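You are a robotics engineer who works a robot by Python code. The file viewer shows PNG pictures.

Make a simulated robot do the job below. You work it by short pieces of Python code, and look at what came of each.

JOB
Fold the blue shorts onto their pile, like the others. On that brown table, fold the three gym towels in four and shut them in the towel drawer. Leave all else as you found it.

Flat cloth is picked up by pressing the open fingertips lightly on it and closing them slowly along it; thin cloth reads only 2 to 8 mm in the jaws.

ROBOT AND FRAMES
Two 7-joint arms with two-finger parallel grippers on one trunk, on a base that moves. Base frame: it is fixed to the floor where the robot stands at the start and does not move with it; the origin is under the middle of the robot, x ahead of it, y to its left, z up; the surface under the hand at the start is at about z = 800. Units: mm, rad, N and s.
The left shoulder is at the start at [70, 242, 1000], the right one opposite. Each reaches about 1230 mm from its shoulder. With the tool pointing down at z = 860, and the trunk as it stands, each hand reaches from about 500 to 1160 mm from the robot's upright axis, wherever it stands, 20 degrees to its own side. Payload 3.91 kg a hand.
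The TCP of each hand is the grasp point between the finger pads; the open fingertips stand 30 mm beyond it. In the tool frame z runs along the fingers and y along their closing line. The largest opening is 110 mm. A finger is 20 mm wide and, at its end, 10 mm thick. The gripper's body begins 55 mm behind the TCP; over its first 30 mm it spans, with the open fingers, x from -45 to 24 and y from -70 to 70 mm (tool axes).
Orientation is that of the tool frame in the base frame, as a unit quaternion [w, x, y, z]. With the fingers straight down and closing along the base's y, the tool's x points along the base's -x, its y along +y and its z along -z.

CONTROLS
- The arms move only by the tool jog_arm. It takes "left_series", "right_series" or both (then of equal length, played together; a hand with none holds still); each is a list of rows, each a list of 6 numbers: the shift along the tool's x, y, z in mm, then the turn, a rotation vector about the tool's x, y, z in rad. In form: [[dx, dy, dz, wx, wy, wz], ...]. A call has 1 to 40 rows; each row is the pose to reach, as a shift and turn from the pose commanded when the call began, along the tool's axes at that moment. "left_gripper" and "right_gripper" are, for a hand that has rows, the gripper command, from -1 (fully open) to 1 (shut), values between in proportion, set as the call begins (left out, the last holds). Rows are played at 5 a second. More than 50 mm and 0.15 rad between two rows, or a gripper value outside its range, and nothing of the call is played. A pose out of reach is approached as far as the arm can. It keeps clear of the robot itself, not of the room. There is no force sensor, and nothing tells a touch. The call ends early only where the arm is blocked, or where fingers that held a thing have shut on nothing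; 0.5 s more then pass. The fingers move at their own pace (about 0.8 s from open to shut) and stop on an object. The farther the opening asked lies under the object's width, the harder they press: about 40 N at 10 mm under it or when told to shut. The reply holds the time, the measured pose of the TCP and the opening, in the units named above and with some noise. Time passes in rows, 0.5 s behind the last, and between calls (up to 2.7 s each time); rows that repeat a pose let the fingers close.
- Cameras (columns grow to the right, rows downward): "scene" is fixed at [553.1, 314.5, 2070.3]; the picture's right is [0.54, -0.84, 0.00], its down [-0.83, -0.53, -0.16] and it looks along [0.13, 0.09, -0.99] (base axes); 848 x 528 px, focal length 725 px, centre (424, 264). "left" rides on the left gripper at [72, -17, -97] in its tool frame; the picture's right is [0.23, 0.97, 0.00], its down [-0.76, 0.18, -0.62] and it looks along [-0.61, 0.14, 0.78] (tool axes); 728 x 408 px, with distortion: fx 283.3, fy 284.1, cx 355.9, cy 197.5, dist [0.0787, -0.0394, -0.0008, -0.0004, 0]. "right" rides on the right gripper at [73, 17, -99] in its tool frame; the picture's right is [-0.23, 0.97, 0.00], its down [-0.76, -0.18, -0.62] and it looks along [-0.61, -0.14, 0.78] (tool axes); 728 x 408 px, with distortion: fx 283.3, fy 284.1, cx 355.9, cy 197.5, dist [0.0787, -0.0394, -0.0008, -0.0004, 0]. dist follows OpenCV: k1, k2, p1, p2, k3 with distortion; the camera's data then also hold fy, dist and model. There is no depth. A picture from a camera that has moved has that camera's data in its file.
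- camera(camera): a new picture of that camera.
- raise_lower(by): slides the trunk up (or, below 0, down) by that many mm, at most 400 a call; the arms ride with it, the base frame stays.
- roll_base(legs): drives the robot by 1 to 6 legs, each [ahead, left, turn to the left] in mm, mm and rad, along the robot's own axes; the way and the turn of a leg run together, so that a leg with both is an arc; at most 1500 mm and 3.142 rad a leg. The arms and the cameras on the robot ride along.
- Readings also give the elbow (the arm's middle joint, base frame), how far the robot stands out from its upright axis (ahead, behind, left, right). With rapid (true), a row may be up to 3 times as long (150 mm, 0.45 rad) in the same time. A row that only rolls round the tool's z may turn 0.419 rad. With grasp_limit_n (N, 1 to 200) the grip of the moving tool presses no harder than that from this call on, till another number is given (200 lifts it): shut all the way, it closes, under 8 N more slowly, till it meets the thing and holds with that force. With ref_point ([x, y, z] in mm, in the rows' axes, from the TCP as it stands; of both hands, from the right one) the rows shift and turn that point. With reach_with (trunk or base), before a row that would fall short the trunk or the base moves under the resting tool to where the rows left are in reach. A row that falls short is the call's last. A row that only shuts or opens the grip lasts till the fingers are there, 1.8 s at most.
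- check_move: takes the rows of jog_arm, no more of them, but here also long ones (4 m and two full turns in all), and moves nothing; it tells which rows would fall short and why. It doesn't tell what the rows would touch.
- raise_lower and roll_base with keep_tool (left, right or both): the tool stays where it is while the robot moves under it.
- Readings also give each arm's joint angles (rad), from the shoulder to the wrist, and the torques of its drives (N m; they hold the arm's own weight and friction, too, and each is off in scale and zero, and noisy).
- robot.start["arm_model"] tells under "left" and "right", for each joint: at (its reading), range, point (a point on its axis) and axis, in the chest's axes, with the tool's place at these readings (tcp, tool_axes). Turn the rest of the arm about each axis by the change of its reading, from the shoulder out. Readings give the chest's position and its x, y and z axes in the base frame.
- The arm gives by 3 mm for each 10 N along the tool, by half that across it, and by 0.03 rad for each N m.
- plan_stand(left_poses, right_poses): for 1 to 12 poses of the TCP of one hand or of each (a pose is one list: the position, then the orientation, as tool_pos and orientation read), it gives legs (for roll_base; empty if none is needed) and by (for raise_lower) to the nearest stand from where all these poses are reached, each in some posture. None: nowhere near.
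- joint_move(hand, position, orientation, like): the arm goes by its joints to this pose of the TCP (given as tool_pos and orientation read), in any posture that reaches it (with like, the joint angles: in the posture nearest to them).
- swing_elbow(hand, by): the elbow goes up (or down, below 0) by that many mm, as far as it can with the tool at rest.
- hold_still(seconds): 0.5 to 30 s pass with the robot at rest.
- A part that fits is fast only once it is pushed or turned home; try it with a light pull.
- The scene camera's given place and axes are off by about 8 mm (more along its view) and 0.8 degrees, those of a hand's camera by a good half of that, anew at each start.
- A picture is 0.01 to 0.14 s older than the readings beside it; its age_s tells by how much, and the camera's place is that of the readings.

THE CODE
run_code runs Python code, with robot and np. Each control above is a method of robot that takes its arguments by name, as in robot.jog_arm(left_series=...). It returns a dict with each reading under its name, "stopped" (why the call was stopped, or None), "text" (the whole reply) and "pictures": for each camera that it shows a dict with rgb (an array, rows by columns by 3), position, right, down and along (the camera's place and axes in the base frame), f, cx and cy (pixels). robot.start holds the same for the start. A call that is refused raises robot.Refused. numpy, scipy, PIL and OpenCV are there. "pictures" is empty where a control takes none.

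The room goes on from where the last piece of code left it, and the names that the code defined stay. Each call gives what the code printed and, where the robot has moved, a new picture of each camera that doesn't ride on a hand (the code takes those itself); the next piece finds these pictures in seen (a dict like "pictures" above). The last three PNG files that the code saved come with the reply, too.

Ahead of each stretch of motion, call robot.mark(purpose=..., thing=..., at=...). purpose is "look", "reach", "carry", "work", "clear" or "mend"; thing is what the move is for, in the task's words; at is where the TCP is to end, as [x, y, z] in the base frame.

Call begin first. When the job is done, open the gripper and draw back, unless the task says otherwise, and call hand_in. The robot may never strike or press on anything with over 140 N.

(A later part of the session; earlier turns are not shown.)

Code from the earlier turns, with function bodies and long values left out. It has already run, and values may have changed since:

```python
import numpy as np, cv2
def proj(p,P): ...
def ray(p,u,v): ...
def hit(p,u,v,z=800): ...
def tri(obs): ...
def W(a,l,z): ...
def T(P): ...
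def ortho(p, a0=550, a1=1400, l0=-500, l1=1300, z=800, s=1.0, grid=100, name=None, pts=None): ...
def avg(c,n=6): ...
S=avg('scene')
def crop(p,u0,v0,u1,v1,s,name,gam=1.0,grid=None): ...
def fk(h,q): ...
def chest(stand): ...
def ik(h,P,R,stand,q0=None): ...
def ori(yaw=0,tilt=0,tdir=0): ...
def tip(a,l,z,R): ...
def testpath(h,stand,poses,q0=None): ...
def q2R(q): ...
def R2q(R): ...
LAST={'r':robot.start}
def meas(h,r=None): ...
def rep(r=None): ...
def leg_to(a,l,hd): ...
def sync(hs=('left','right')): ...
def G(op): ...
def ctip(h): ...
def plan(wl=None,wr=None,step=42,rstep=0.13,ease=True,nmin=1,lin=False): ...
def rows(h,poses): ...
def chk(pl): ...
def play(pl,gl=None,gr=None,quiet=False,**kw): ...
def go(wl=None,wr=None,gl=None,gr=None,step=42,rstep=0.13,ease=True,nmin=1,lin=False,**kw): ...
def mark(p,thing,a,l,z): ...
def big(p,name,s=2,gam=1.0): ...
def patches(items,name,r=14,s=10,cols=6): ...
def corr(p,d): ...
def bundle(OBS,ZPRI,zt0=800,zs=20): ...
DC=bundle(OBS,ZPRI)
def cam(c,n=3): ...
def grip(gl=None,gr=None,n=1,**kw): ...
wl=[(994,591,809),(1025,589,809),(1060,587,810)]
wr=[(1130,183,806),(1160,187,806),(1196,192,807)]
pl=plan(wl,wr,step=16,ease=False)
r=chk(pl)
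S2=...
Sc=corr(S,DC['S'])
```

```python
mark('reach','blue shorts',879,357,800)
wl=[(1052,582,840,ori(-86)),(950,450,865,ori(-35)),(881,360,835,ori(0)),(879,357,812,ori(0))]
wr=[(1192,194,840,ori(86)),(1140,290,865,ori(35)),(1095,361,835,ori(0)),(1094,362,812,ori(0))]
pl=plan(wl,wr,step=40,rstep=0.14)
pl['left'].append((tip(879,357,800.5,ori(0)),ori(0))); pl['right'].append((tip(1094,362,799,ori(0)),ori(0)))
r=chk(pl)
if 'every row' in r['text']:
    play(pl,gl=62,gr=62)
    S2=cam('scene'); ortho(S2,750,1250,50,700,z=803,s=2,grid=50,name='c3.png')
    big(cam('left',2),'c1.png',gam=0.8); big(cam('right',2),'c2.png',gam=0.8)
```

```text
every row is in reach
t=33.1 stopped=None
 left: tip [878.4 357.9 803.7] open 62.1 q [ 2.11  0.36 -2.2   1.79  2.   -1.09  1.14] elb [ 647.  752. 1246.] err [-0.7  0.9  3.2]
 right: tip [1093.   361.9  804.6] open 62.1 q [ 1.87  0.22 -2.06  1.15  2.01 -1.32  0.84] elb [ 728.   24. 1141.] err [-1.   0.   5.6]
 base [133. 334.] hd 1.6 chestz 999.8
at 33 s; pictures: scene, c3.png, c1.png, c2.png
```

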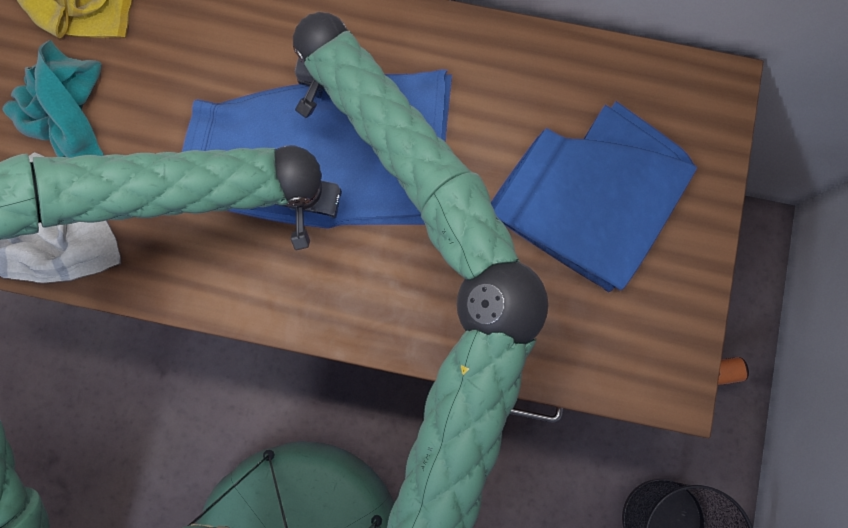

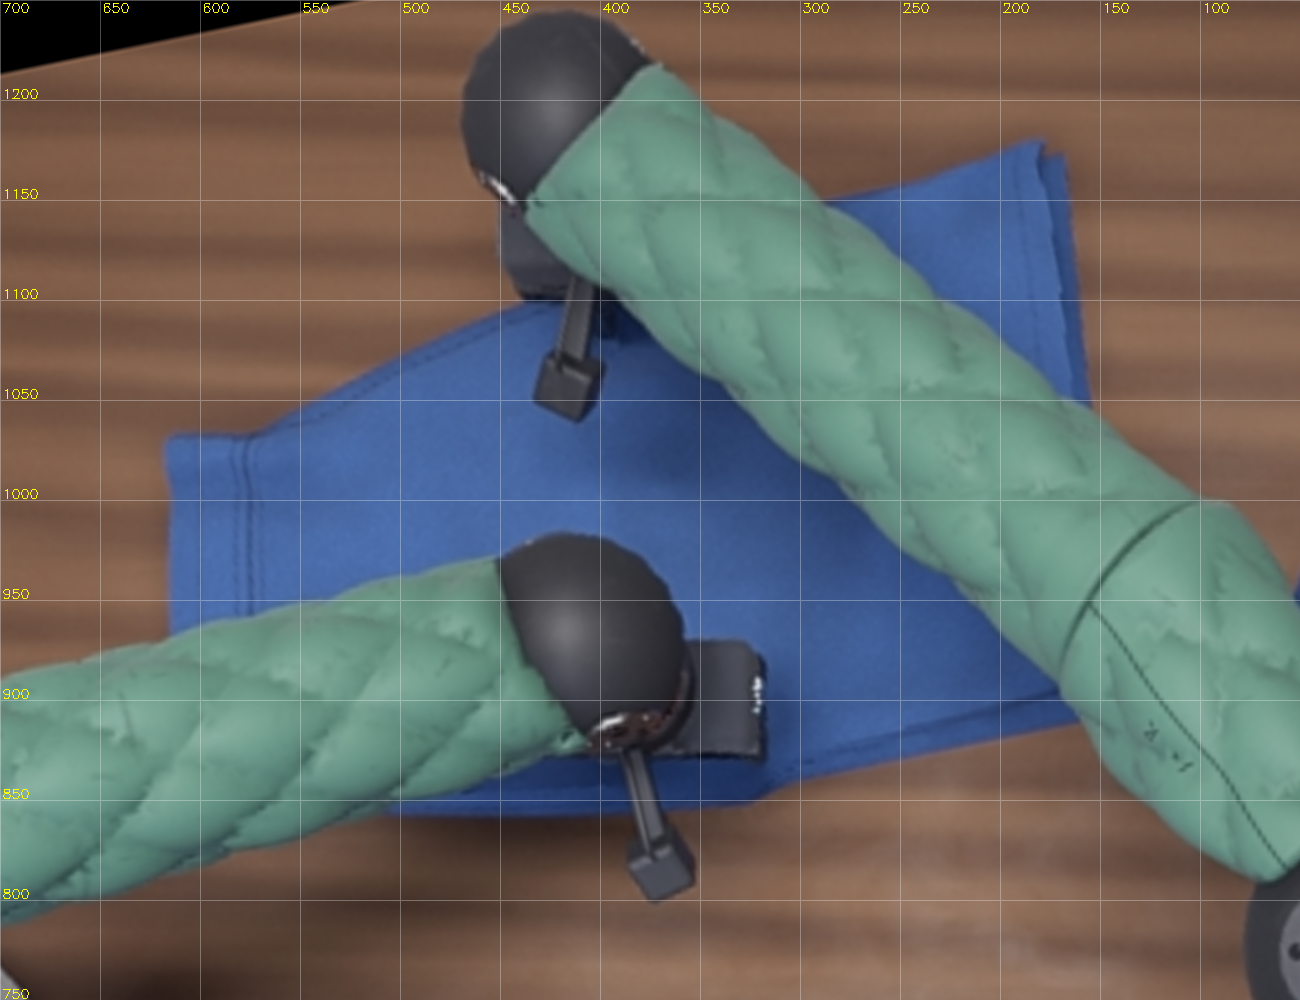

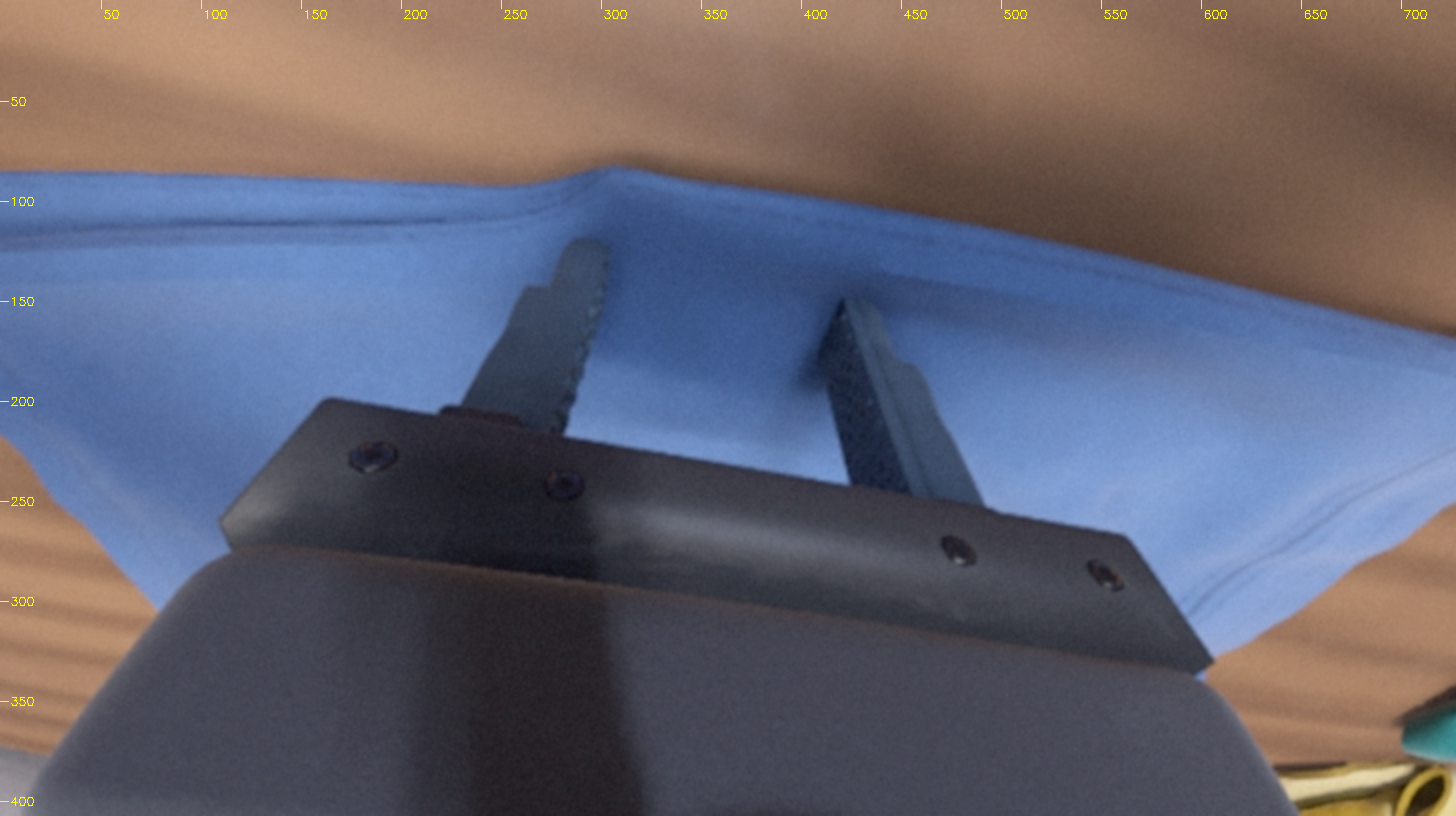

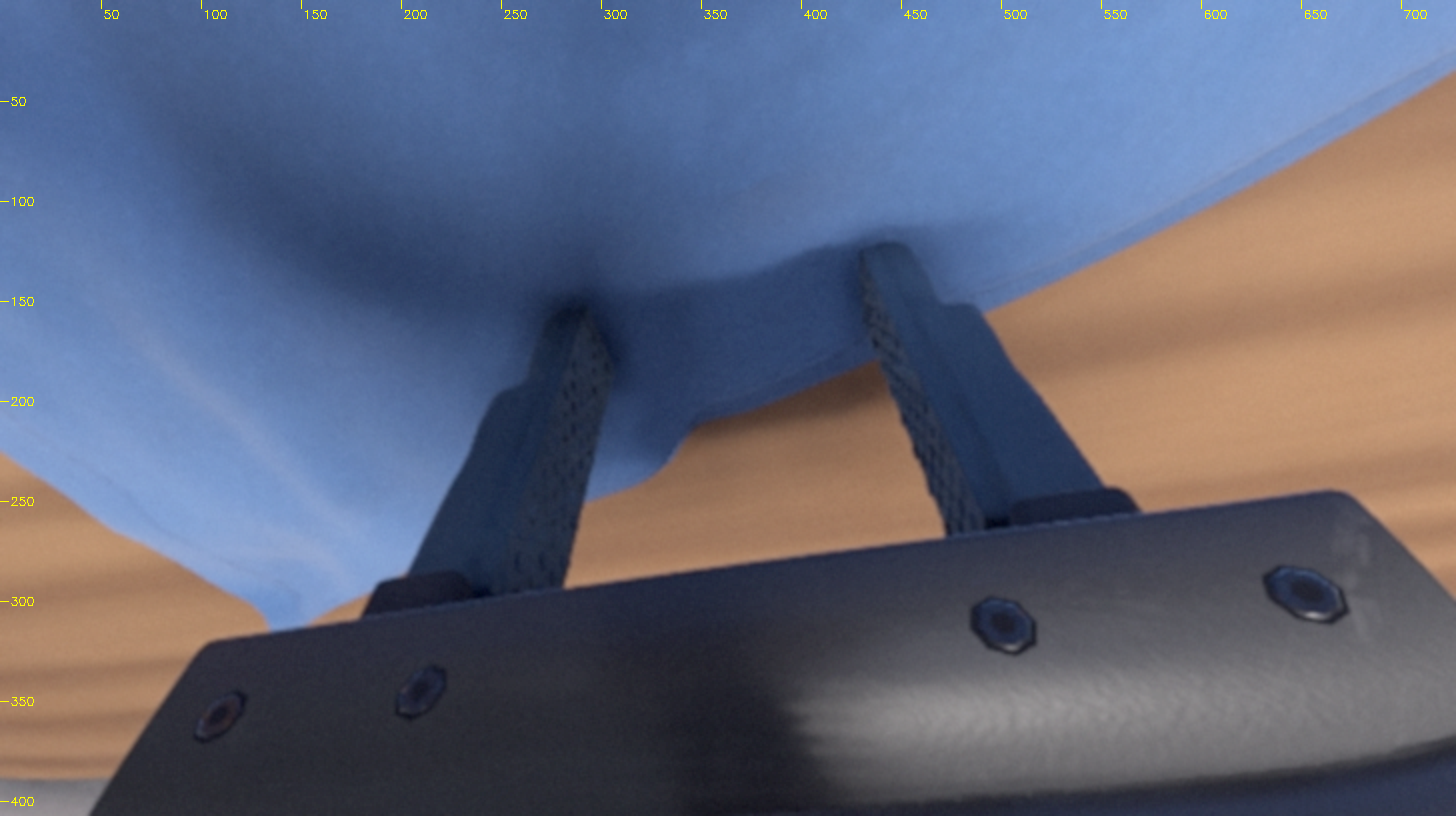

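```python
mark('work','blue shorts',879,357,800)
grip(0,0,grasp_limit_n=30)
big(cam('left',2),'c1.png',gam=0.8); big(cam('right',2),'c2.png',gam=0.8)
```

```text
t=35.6 stopped=None
 left: tip [879.  357.3 803.6] open 6.8 q [ 2.1   0.36 -2.19  1.79  2.01 -1.09  1.14] elb [ 648.  754. 1243.] err [-0.   0.5  3.1]
 right: tip [1093.4  362.3  804.9] open 7.8 q [ 1.86  0.22 -2.05  1.14  2.01 -1.32  0.83] elb [ 729.   24. 1139.] err [-0.5  0.3  5.9]
 base [133. 334.] hd 1.6 chestz 999.6
at 36 s; pictures: scene, c1.png, c2.png
```

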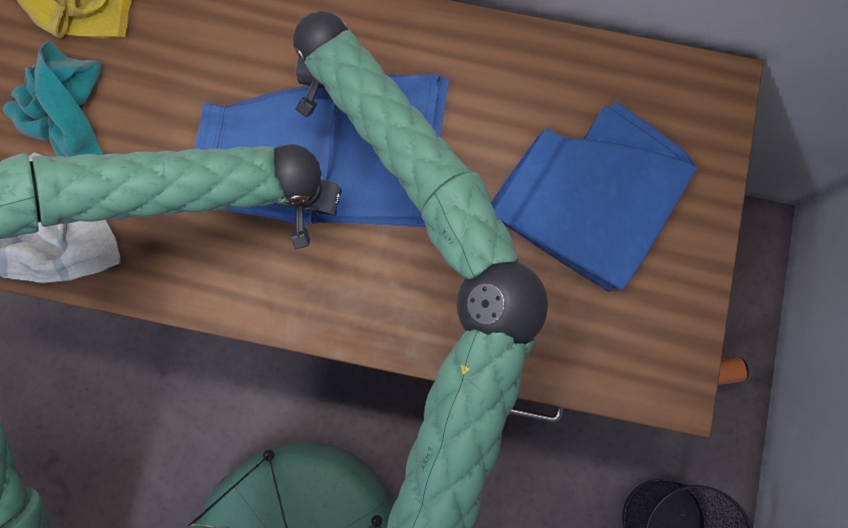

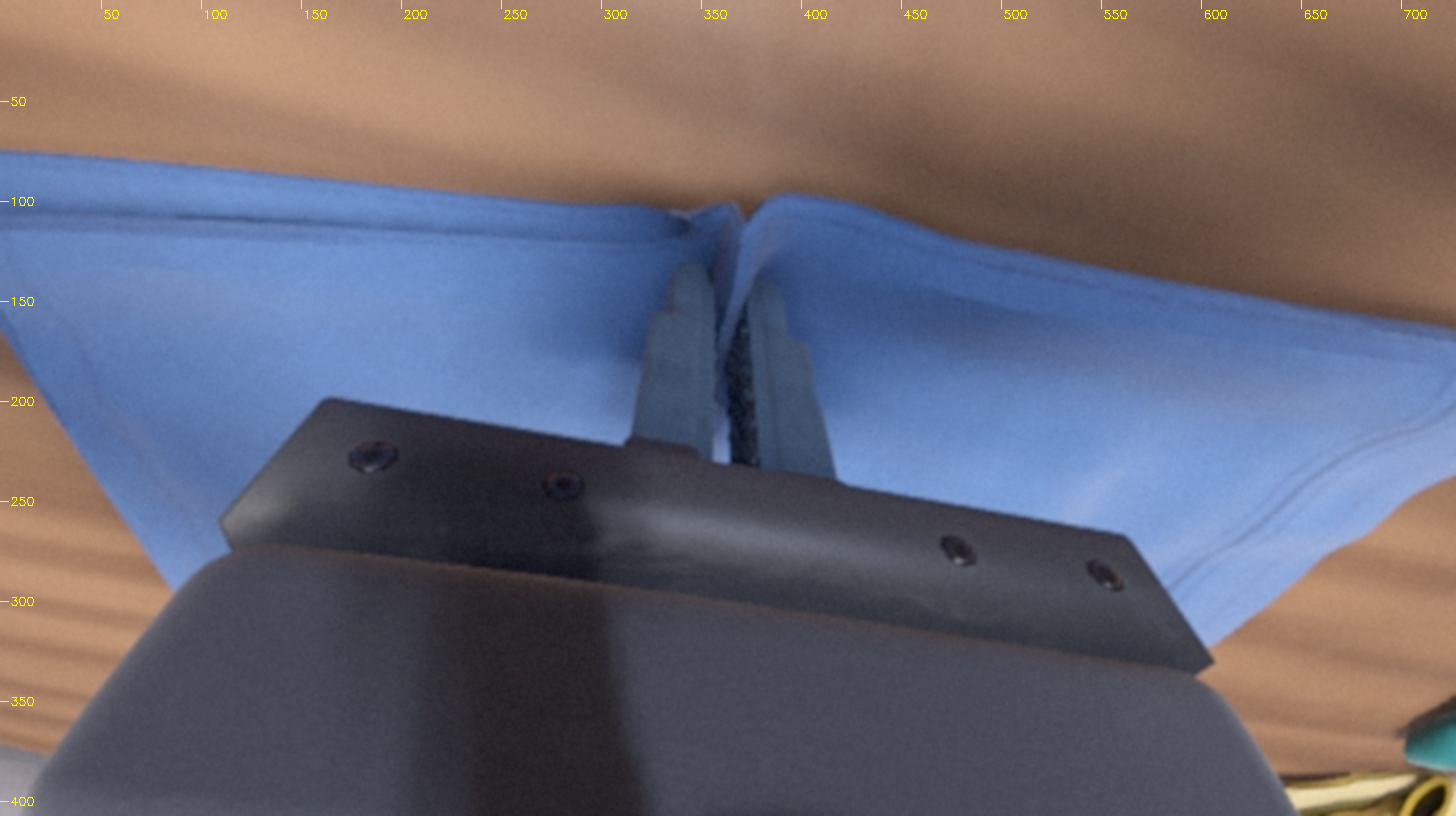

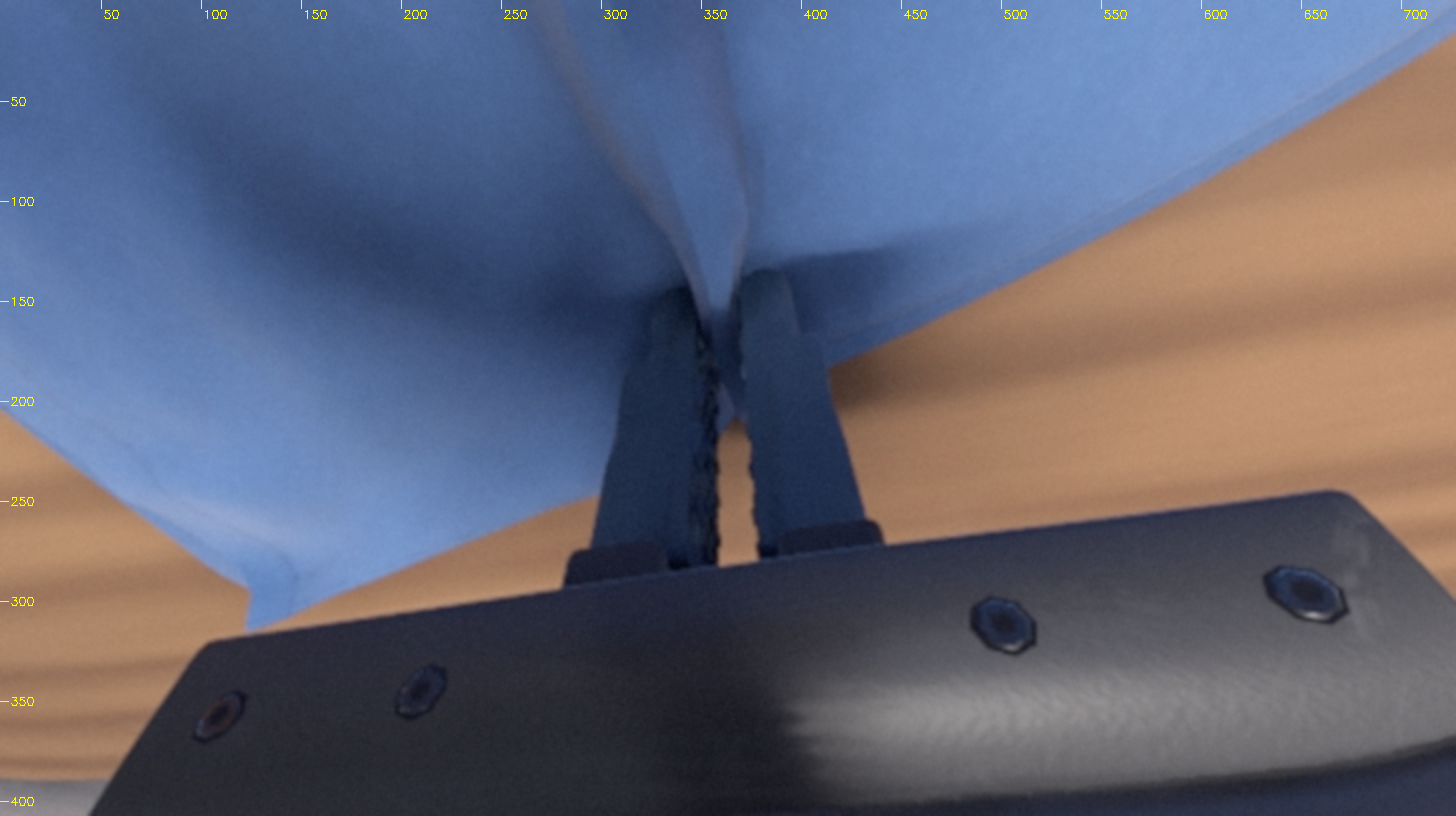

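```python
S2=cam('scene'); ortho(S2,750,1250,50,700,z=803,s=2,grid=50,name='c3.png')
mark('carry','blue shorts',879,350,860)
go([(879,356,860)],[(1094,361,858)],step=25,ease=False)
big(cam('left',2),'c1.png',gam=0.7); big(cam('right',2),'c2.png',gam=0.7)
```

```text
t=37.3 stopped=None
 left: tip [877.4 357.3 861.4] open 6.5 q [ 2.16  0.38 -2.15  1.78  2.06 -1.16  1.12] elb [ 630.  762. 1269.] err [-1.5  1.4  1.4]
 right: tip [1093.1  361.9  860.9] open 7.5 q [ 1.92  0.22 -2.04  1.13  2.04 -1.38  0.82] elb [ 720.   23. 1167.] err [-0.7  0.9  2.9]
 base [133. 334.] hd 1.6 chestz 999.5
at 37 s; pictures: scene, c3.png, c1.png, c2.png
```

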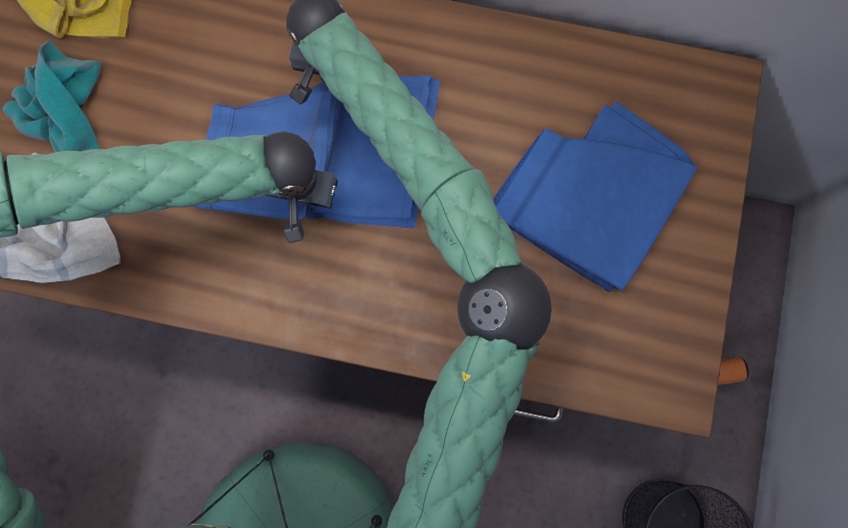

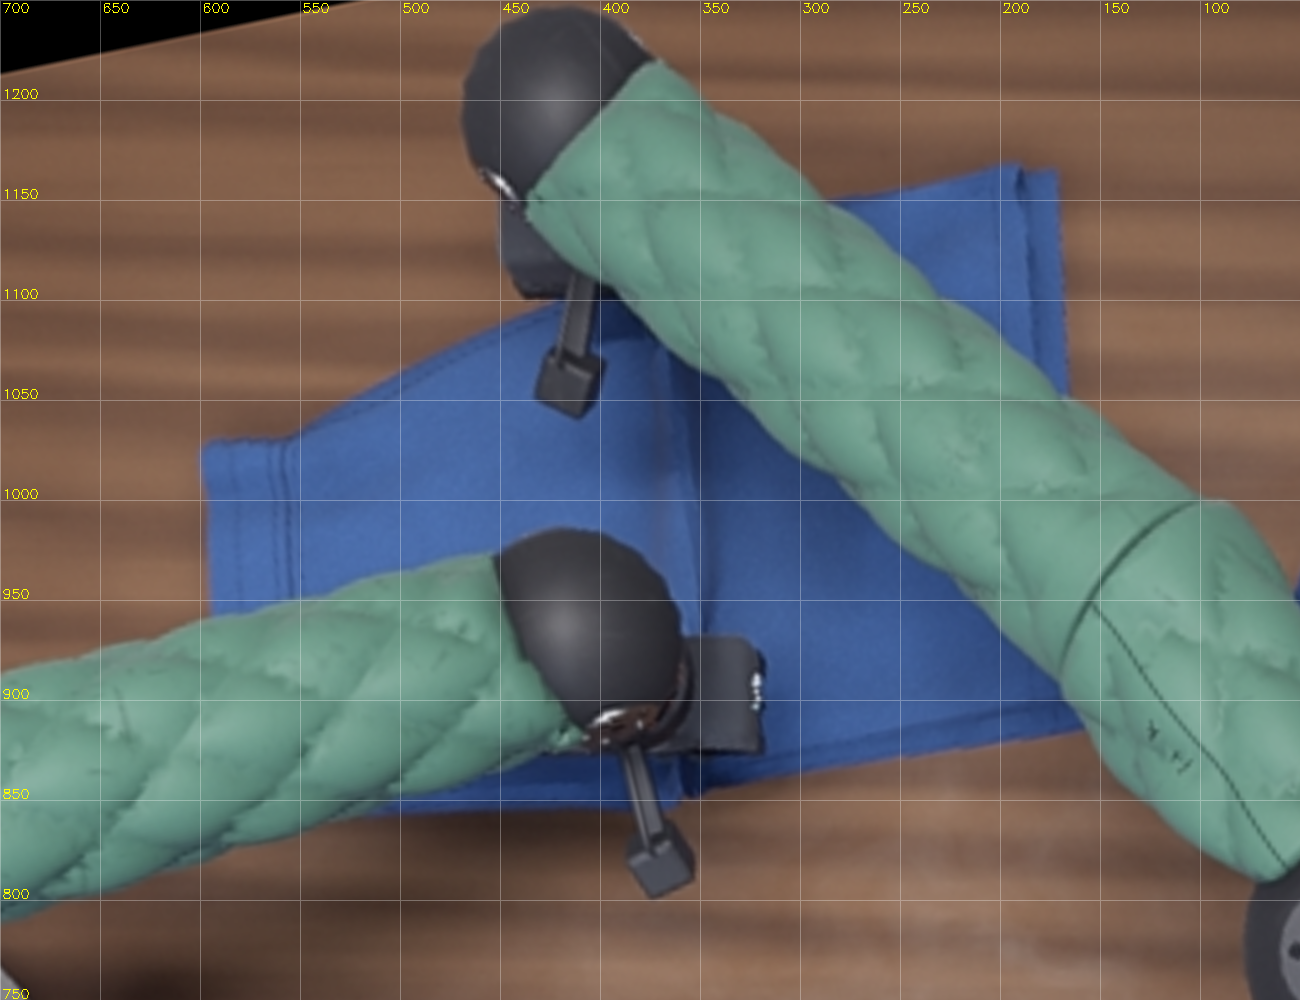

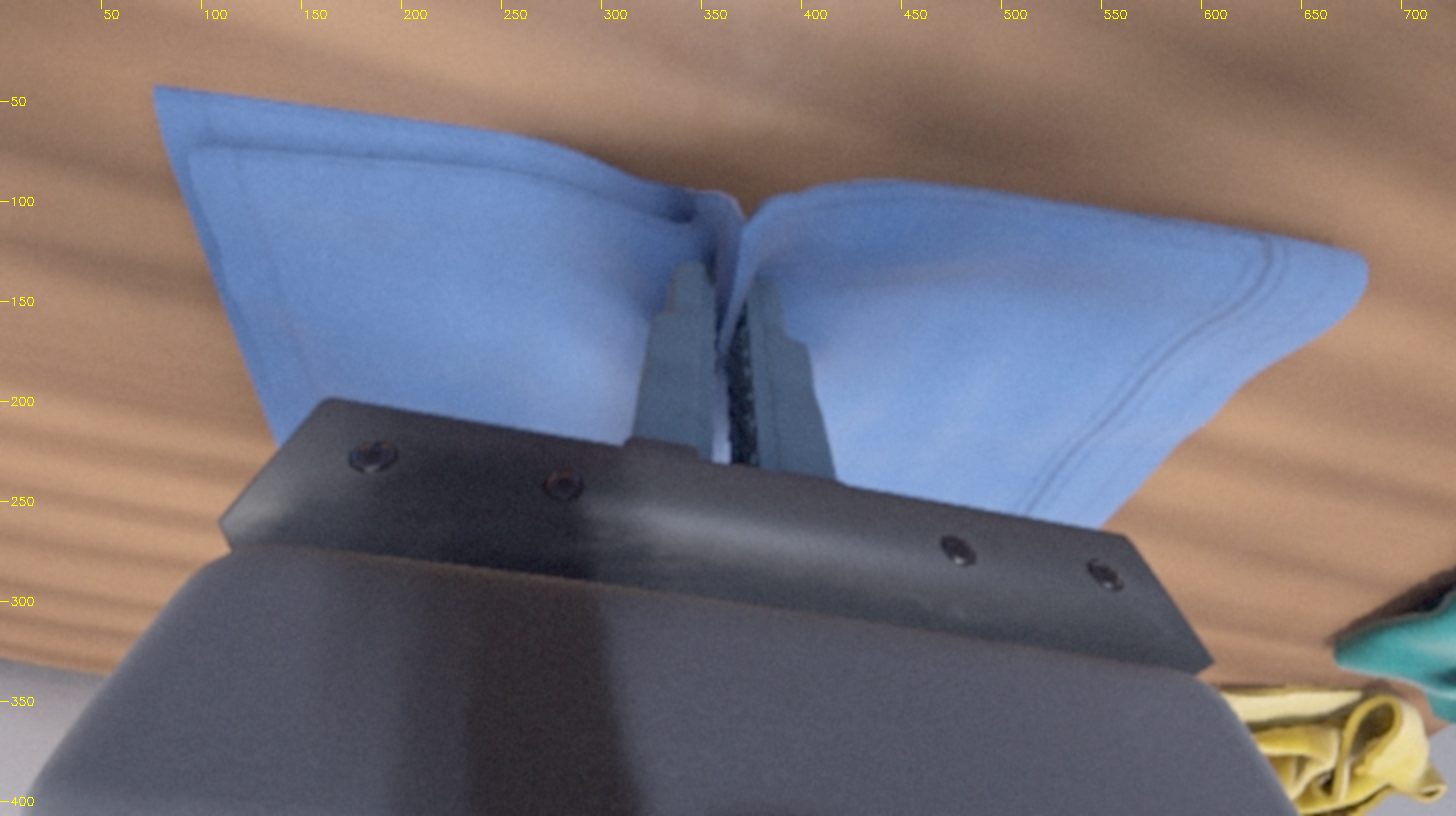

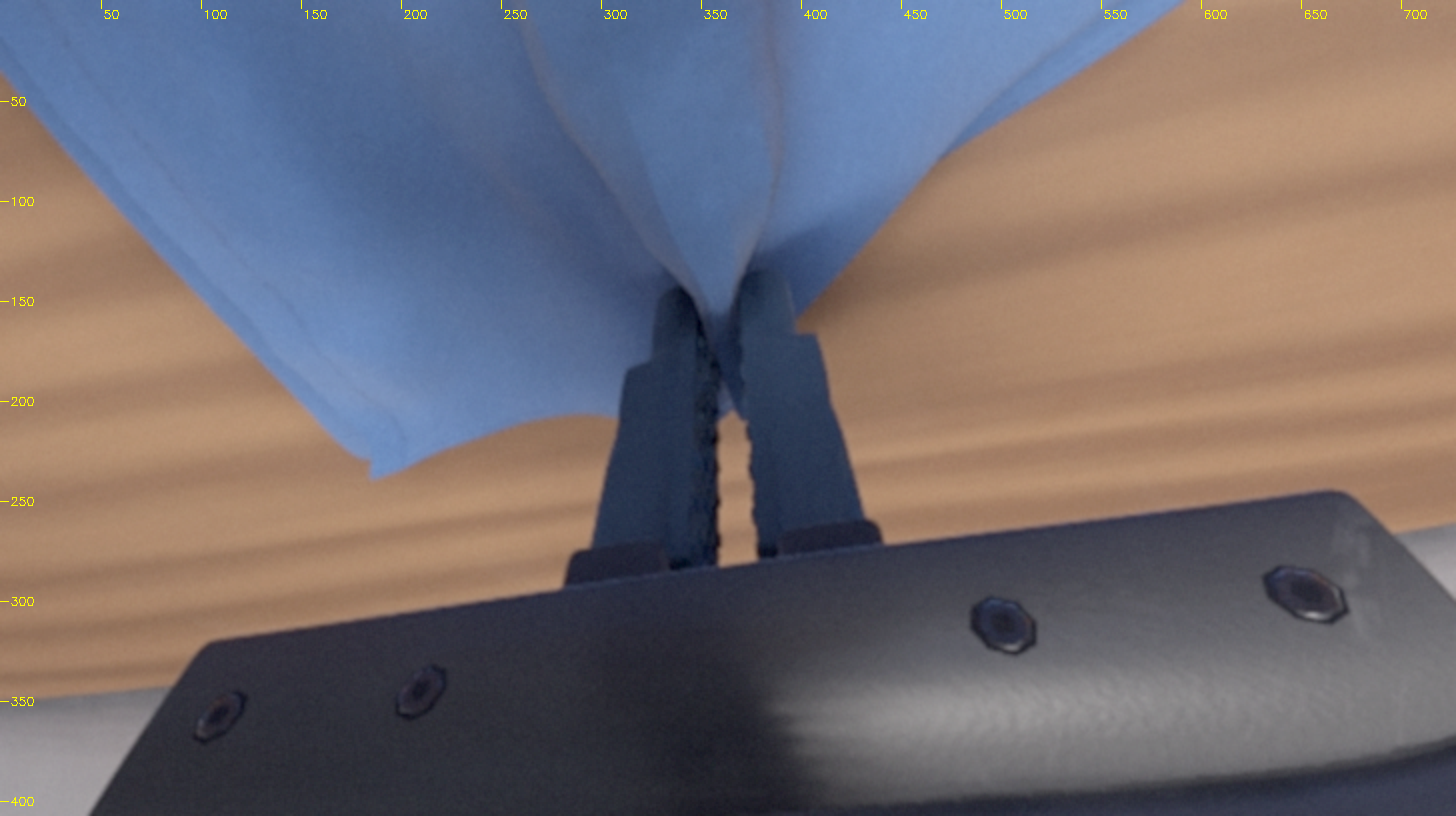

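```python
PA=-21.0
tv=np.array([np.cos(np.radians(PA)),np.sin(np.radians(PA))]); nv=np.array([-tv[1],tv[0]])
F0=np.array([841,-194.])
LAY=[(253,285,0),(215,235,5),(150,150,18),(90,86,32),(48,48,44),(24,27,50)]
def laypath(t,LAY=LAY): return [(*(F0+t*tv+n*nv),822+h,ori(PA,tl,90+PA)) for h,n,tl in LAY]
def segd(p1,p2,q1,q2):
    s=np.linspace(0,1,25)[:,None]; A=p1+s*(p2-p1); B=q1+s*(q2-q1); return np.min(np.linalg.norm(A[:,None]-B[None],axis=2))
def test2(stand,wl,wr,ql=None,qr=None):
    ql=np.array(LAST['r']['left_joint angles']) if ql is None else ql; qr=np.array(LAST['r']['right_joint angles']) if qr is None else qr
    c,Rc=chest(stand); out=[]
    for x,y in zip(wl,wr):
        ql,el=ik('left',tip(*x),x[3],stand,ql); qr,er=ik('right',tip(*y),y[3],stand,qr)
        pl_,_,Al=fk('left',ql); pr_,_,Ar=fk('right',qr)
        d=min(segd(a,b,c_,d_) for a,b in ((Al[3],Al[5]),(Al[5],pl_)) for c_,d_ in ((Ar[3],Ar[5]),(Ar[5],pr_)))
        out.append((round(el),round(er),round(d),round(float(ql[5]),2),round(float(qr[5]),2)))
    return out,T(c+Rc@Al[3]).round(0),T(c+Rc@Ar[3]).round(0)
for stand in [(197,140,np.radians(-19.4),1000),(180,50,np.radians(-15),1000),(160,-30,np.radians(-10),1000),(140,-80,np.radians(-5),1000)]:
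    print(np.round(stand,2),test2(stand,laypath(29),laypath(244)))
```

```text
[ 1.97e+02  1.40e+02 -3.40e-01  1.00e+03] ([(0, 0, 115, -1.5, -1.76), (0, 0, 136, -1.47, -1.59), (0, 0, 141, -1.49, -1.35), (0, 0, 135, -1.58, -1.17), (0, 0, 128, -1.68, -1.07), (0, 0, 122, -1.74, -1.04)], array([ 739.,   77., 1259.]), array([ 531., -528., 1009.]))
[ 1.8e+02  5.0e+01 -2.6e-01  1.0e+03] ([(0, 3, 114, -1.52, -1.81), (0, 0, 149, -1.48, -1.59), (0, 0, 158, -1.48, -1.32), (0, 0, 156, -1.55, -1.11), (0, 0, 151, -1.64, -0.98), (0, 0, 147, -1.69, -0.93)], array([ 730.,   61., 1278.]), array([ 554., -601., 1012.]))
[ 1.6e+02 -3.0e+01 -1.7e-01  1.0e+03] ([(0, 16, 127, -1.54, -1.79), (0, 24, 113, -1.49, -1.8), (0, 93, 92, -1.48, -1.76), (0, 139, 63, -1.53, -1.71), (0, 162, 40, -1.61, -1.68), (0, 169, 30, -1.65, -1.67)], array([ 708.,   49., 1287.]), array([ 725., -348.,  987.]))
[ 1.4e+02 -8.0e+01 -9.0e-02  1.0e+03] ([(0, 26, 135, -1.54, -1.77), (0, 17, 121, -1.49, -1.78), (0, 90, 100, -1.47, -1.74), (0, 141, 73, -1.51, -1.69), (0, 167, 52, -1.58, -1.65), (0, 176, 42, -1.63, -1.64)], array([ 678.,   40., 1287.]), array([ 729., -366.,  988.]))
at 37 s; pictures: none, as the robot has not moved
```

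```python
qr0=np.array([1.9,0.7,-1.7,1.3,1.9,-1.6,0.0]); ql0=np.array([2.1,0.3,-2.1,1.7,2.0,-1.3,1.0])
for stand in [(190,90,-3,1000),(190,90,-3,1080),(200,50,0,1000),(200,50,0,1080),(220,20,1.6,1080),(220,100,-6,1080)]:
    st_=(stand[0],stand[1],np.radians(stand[2]),stand[3])
    print(stand,test2(st_,laypath(29),laypath(244),ql0,qr0))
```

```text
(190, 90, -3, 1000) ([(0, 0, 165, -1.52, -1.73), (0, 0, 172, -1.49, -1.62), (0, 0, 172, -1.51, -1.4), (0, 0, 164, -1.59, -1.19), (0, 0, 154, -1.68, -1.03), (0, 0, 148, -1.75, -0.97)], array([ 694.,   79., 1237.]), array([ 555., -604.,  987.]))
(190, 90, -3, 1080) ([(0, 0, 172, -1.42, -1.64), (0, 0, 175, -1.39, -1.53), (0, 0, 173, -1.42, -1.31), (0, 0, 164, -1.52, -1.1), (0, 0, 154, -1.63, -0.96), (0, 0, 148, -1.75, -0.9)], array([ 723.,   78., 1252.]), array([ 556., -601., 1034.]))
(200, 50, 0, 1000) ([(0, 0, 176, -1.52, -1.72), (0, 0, 182, -1.49, -1.6), (0, 0, 182, -1.5, -1.37), (0, 0, 175, -1.57, -1.15), (0, 0, 167, -1.66, -0.98), (0, 0, 161, -1.71, -0.9)], array([ 694.,   67., 1256.]), array([ 574., -644.,  995.]))
(200, 50, 0, 1080) ([(0, 0, 182, -1.42, -1.63), (0, 0, 185, -1.39, -1.51), (0, 0, 183, -1.41, -1.28), (0, 0, 176, -1.5, -1.06), (0, 0, 167, -1.6, -0.9), (0, 0, 161, -1.71, -0.83)], array([ 726.,   66., 1271.]), array([ 576., -641., 1043.]))
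(220, 20, 1.6, 1080) ([(0, 0, 190, -1.41, -1.61), (0, 0, 192, -1.38, -1.5), (0, 0, 191, -1.4, -1.26), (0, 0, 185, -1.48, -1.02), (0, 0, 177, -1.58, -0.84), (0, 0, 172, -1.66, -0.77)], array([ 735.,   50., 1294.]), array([ 595., -674., 1051.]))
(220, 100, -6, 1080) ([(0, 0, 176, -1.4, -1.62), (0, 0, 178, -1.38, -1.51), (0, 0, 175, -1.41, -1.29), (0, 0, 166, -1.51, -1.09), (0, 0, 155, -1.62, -0.95), (0, 0, 149, -1.7, -0.9)], array([ 741.,   62., 1280.]), array([ 558., -604., 1034.]))
at 37 s; pictures: none, as the robot has not moved
```

```python
mark('carry','blue shorts',945,52,1078)
pl=plan([(879,356,1078)],[(1095,361,1076)],step=40); r=chk(pl)
if 'every row' in r['text']:
    play(pl)
    big(cam('left',2),'c1.png',gam=0.7); big(cam('right',2),'c2.png',gam=0.7)
```

```text
every row is in reach
t=39.1 stopped=None
 left: tip [ 878.4  357.6 1079.1] open 6.5 q [ 2.34  0.39 -2.03  1.63  2.26 -1.44  1.01] elb [ 573.  763. 1345.] err [-0.6  1.7  1.1]
 right: tip [1094.4  362.8 1078.6] open 7.5 q [ 2.08  0.16 -1.95  0.94  2.13 -1.64  0.73] elb [ 689.   55. 1250.] err [-0.7  1.8  2.6]
 base [133. 334.] hd 1.6 chestz 1000.4
at 42 s; pictures: scene, c1.png, c2.png
```

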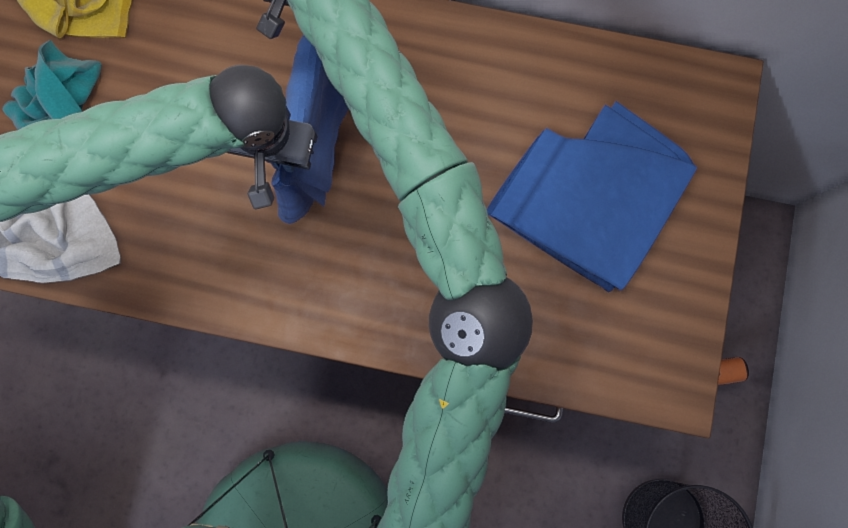

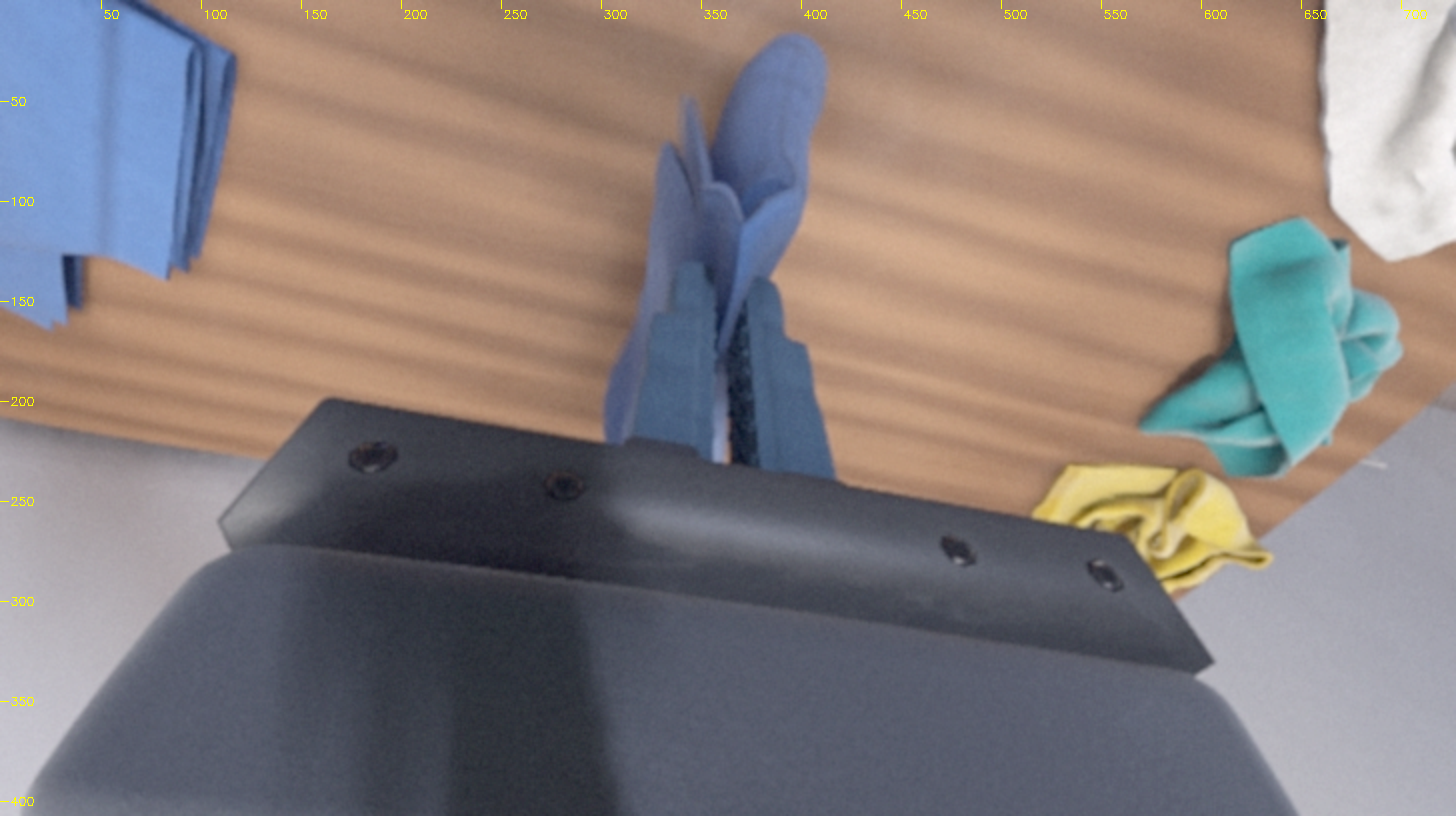

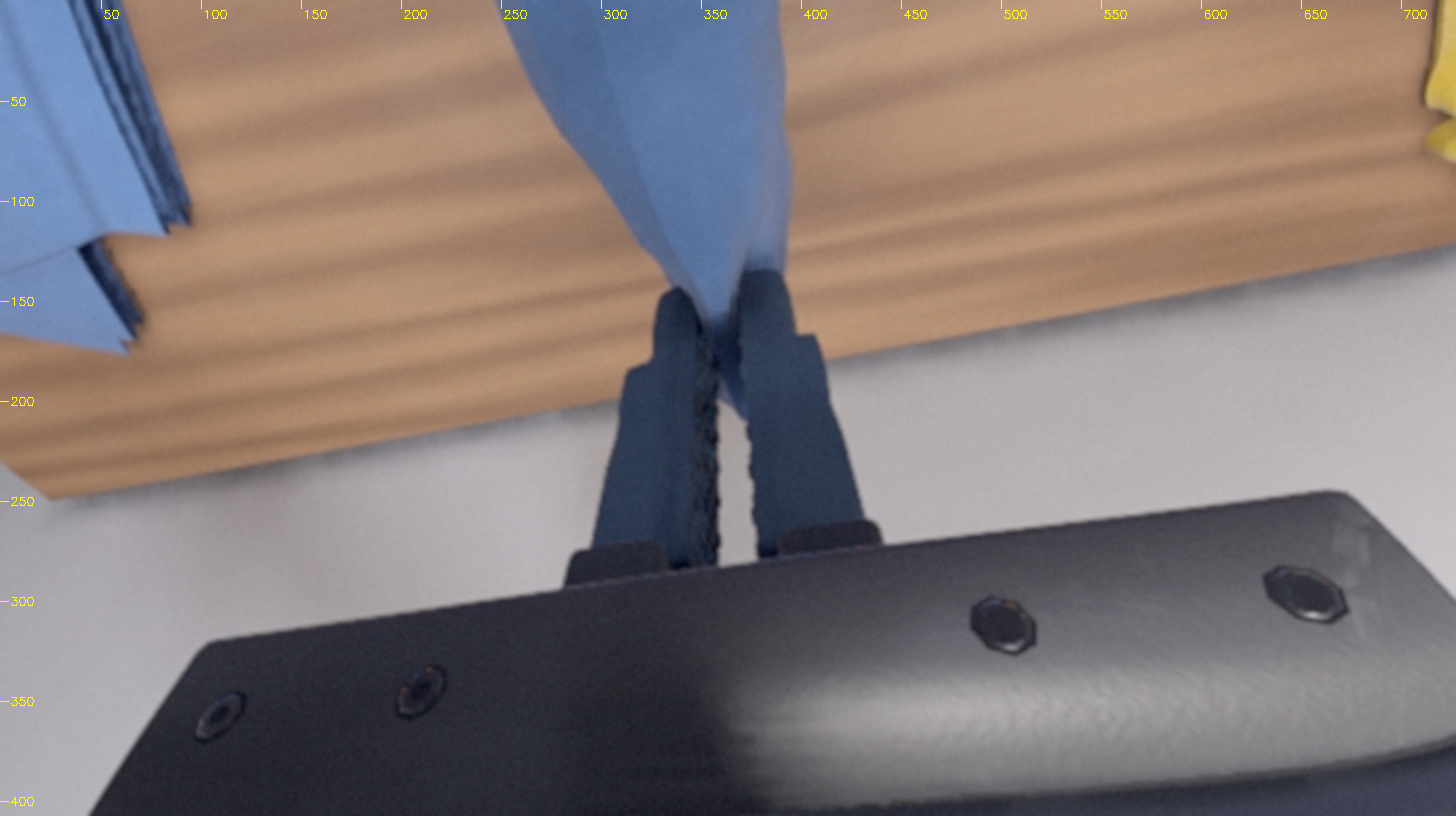

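```python
Lhigh=cam('left',3)
mark('carry','blue shorts',945,58,1078)
LAST['r']=r=robot.roll_base(legs=[leg_to(200,55,0)]); sync(); rep()
big(cam('left',2),'c1.png',gam=0.7); big(cam('right',2),'c2.png',gam=0.7)
```

```text
t=45.4 stopped=None
 left: tip [ 945.2   58.9 1079. ] open 6.5 q [ 2.34  0.39 -2.03  1.63  2.26 -1.44  1.01] elb [ 652.  474. 1345.] err [0. 0. 0.]
 right: tip [1161.6   57.4 1078. ] open 7.5 q [ 2.08  0.16 -1.95  0.94  2.13 -1.64  0.73] elb [ 747. -238. 1250.] err [0. 0. 0.]
 base [198.  58.] hd -0.0 chestz 1000.5
at 48 s; pictures: scene, c1.png, c2.png
```

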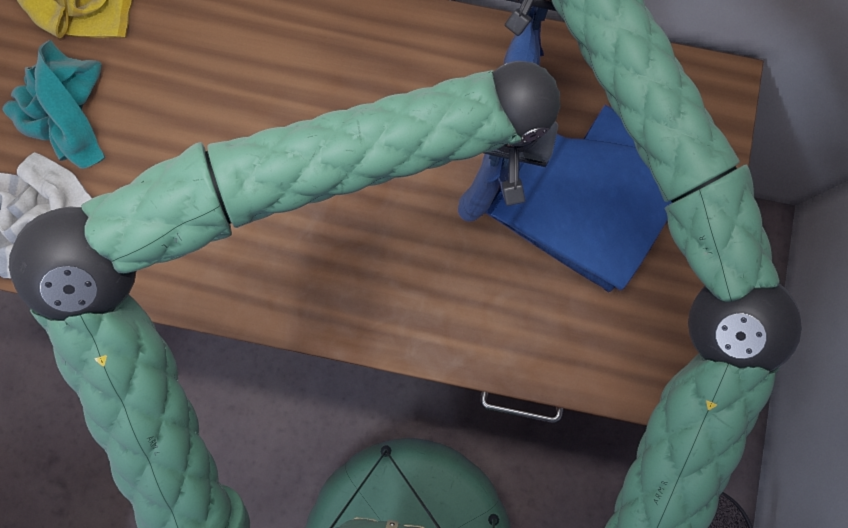

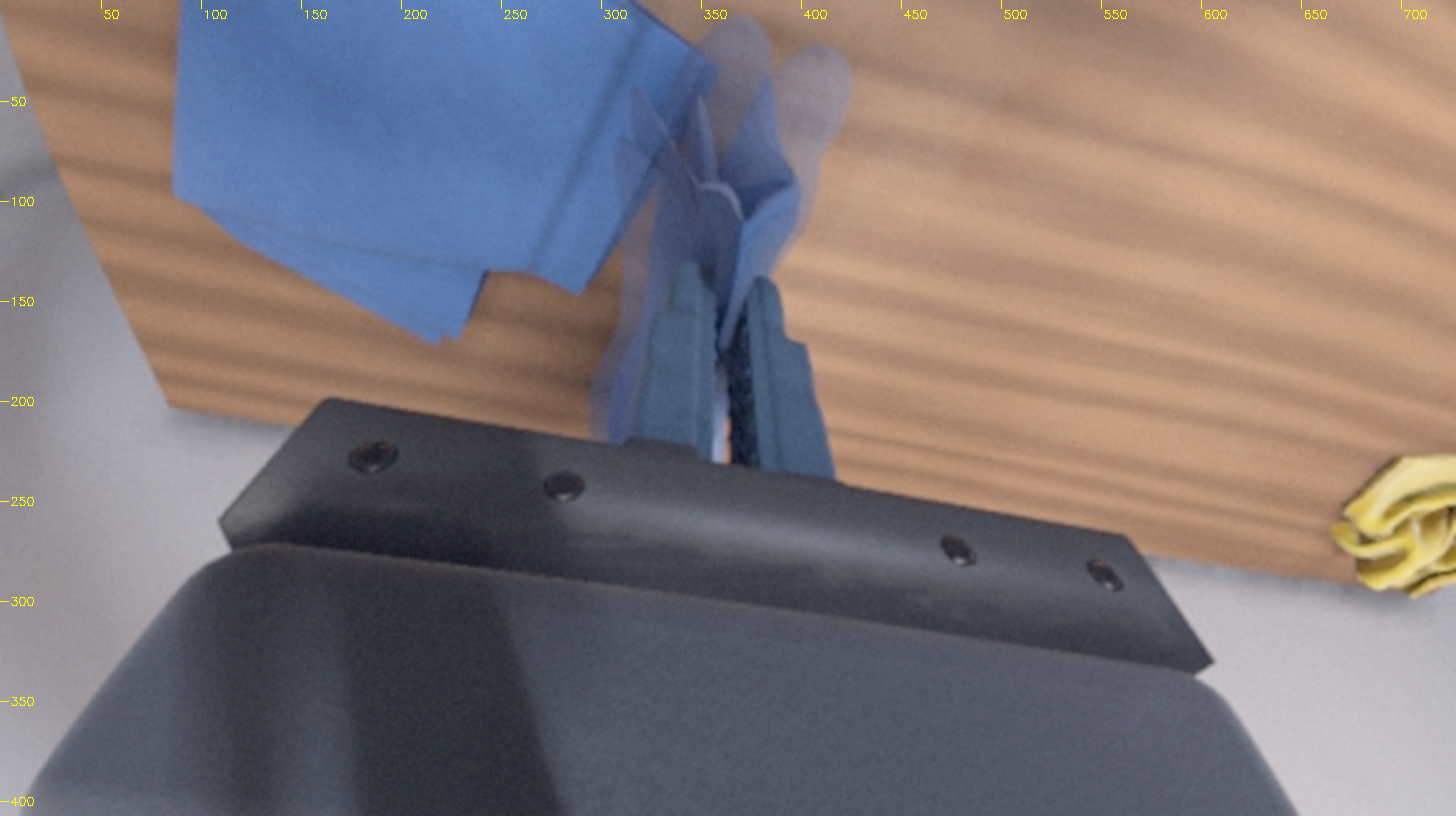

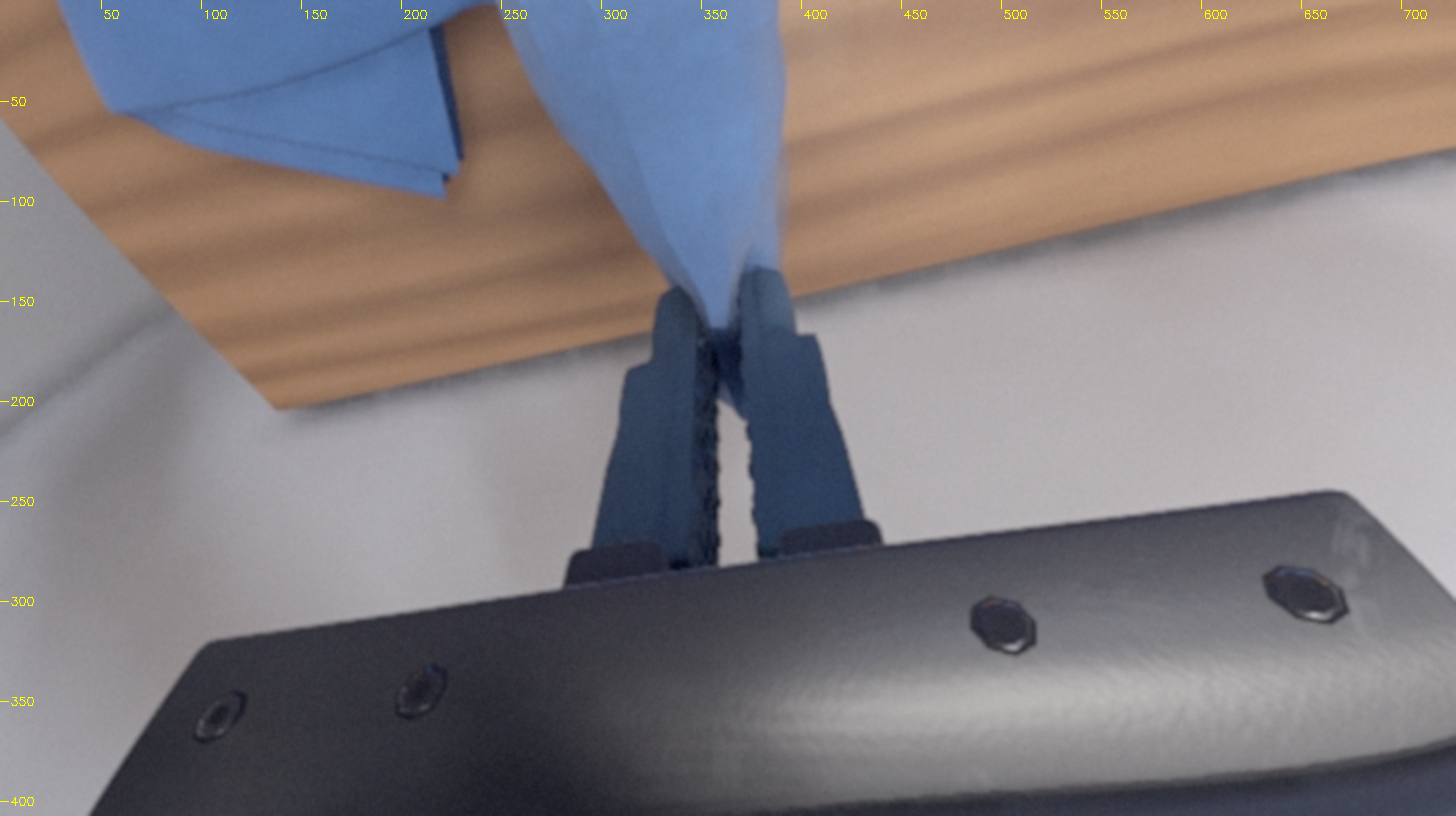

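```python
La=cam('left',1); Ra=cam('right',1); Sa=cam('scene',1)
print('waist far',tri([(La,289,146),(Lhigh,83,138),(Sc,545.5,127.5)]))
print('leg',tri([(La,228,169),(Ra,229,86),(Lhigh,32,161),(Sc,605,104)]))
print('fold far',tri([(La,86,96),(Ra,55,55),(Sc,696.5,167)]))
print(T(tri([(La,289,146),(Lhigh,83,138)])[0]),T(tri([(La,228,169),(Ra,229,86),(Lhigh,32,161)])[0]))
print('waist near end',T(hit(Lhigh,400,17,848)),'leg near ends',T(hit(Lhigh,343,48,895)),T(hit(Lhigh,333,71,905)))
big(La,'c1.png',gam=0.7)
ortho(Lhigh,700,1400,500,1500,z=800,s=1.2,grid=100,name='c2.png')
```

```text
waist far (array([1042.65353878,  362.71605966,  813.16315724]), [array([ 0.3, -0.4]), array([0.2, 0.7]), array([0.3, 0.2])])
leg (array([1138.41194617,  294.28224218,  811.09600277]), [array([-0.2, -0.5]), array([ 0.8, -0.2]), array([-0.3,  0.4]), array([ 0.2, -0.1])])
fold far (array([1120.37371996,   99.32407044,  816.96197785]), [array([-0.9, -0.2]), array([ 0.7, -1.2]), array([ 0.4, -0.7])])
[1104.10018722  -18.35462003  812.43935701] [1170.52947144 -115.29261397  810.64986403]
waist near end [835.56142055 392.12054144 848.        ] leg near ends [869.08330395 338.29133386 895.        ] [889.65125023 332.57240074 905.        ]
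at 52 s; pictures: c1.png, c2.png
```

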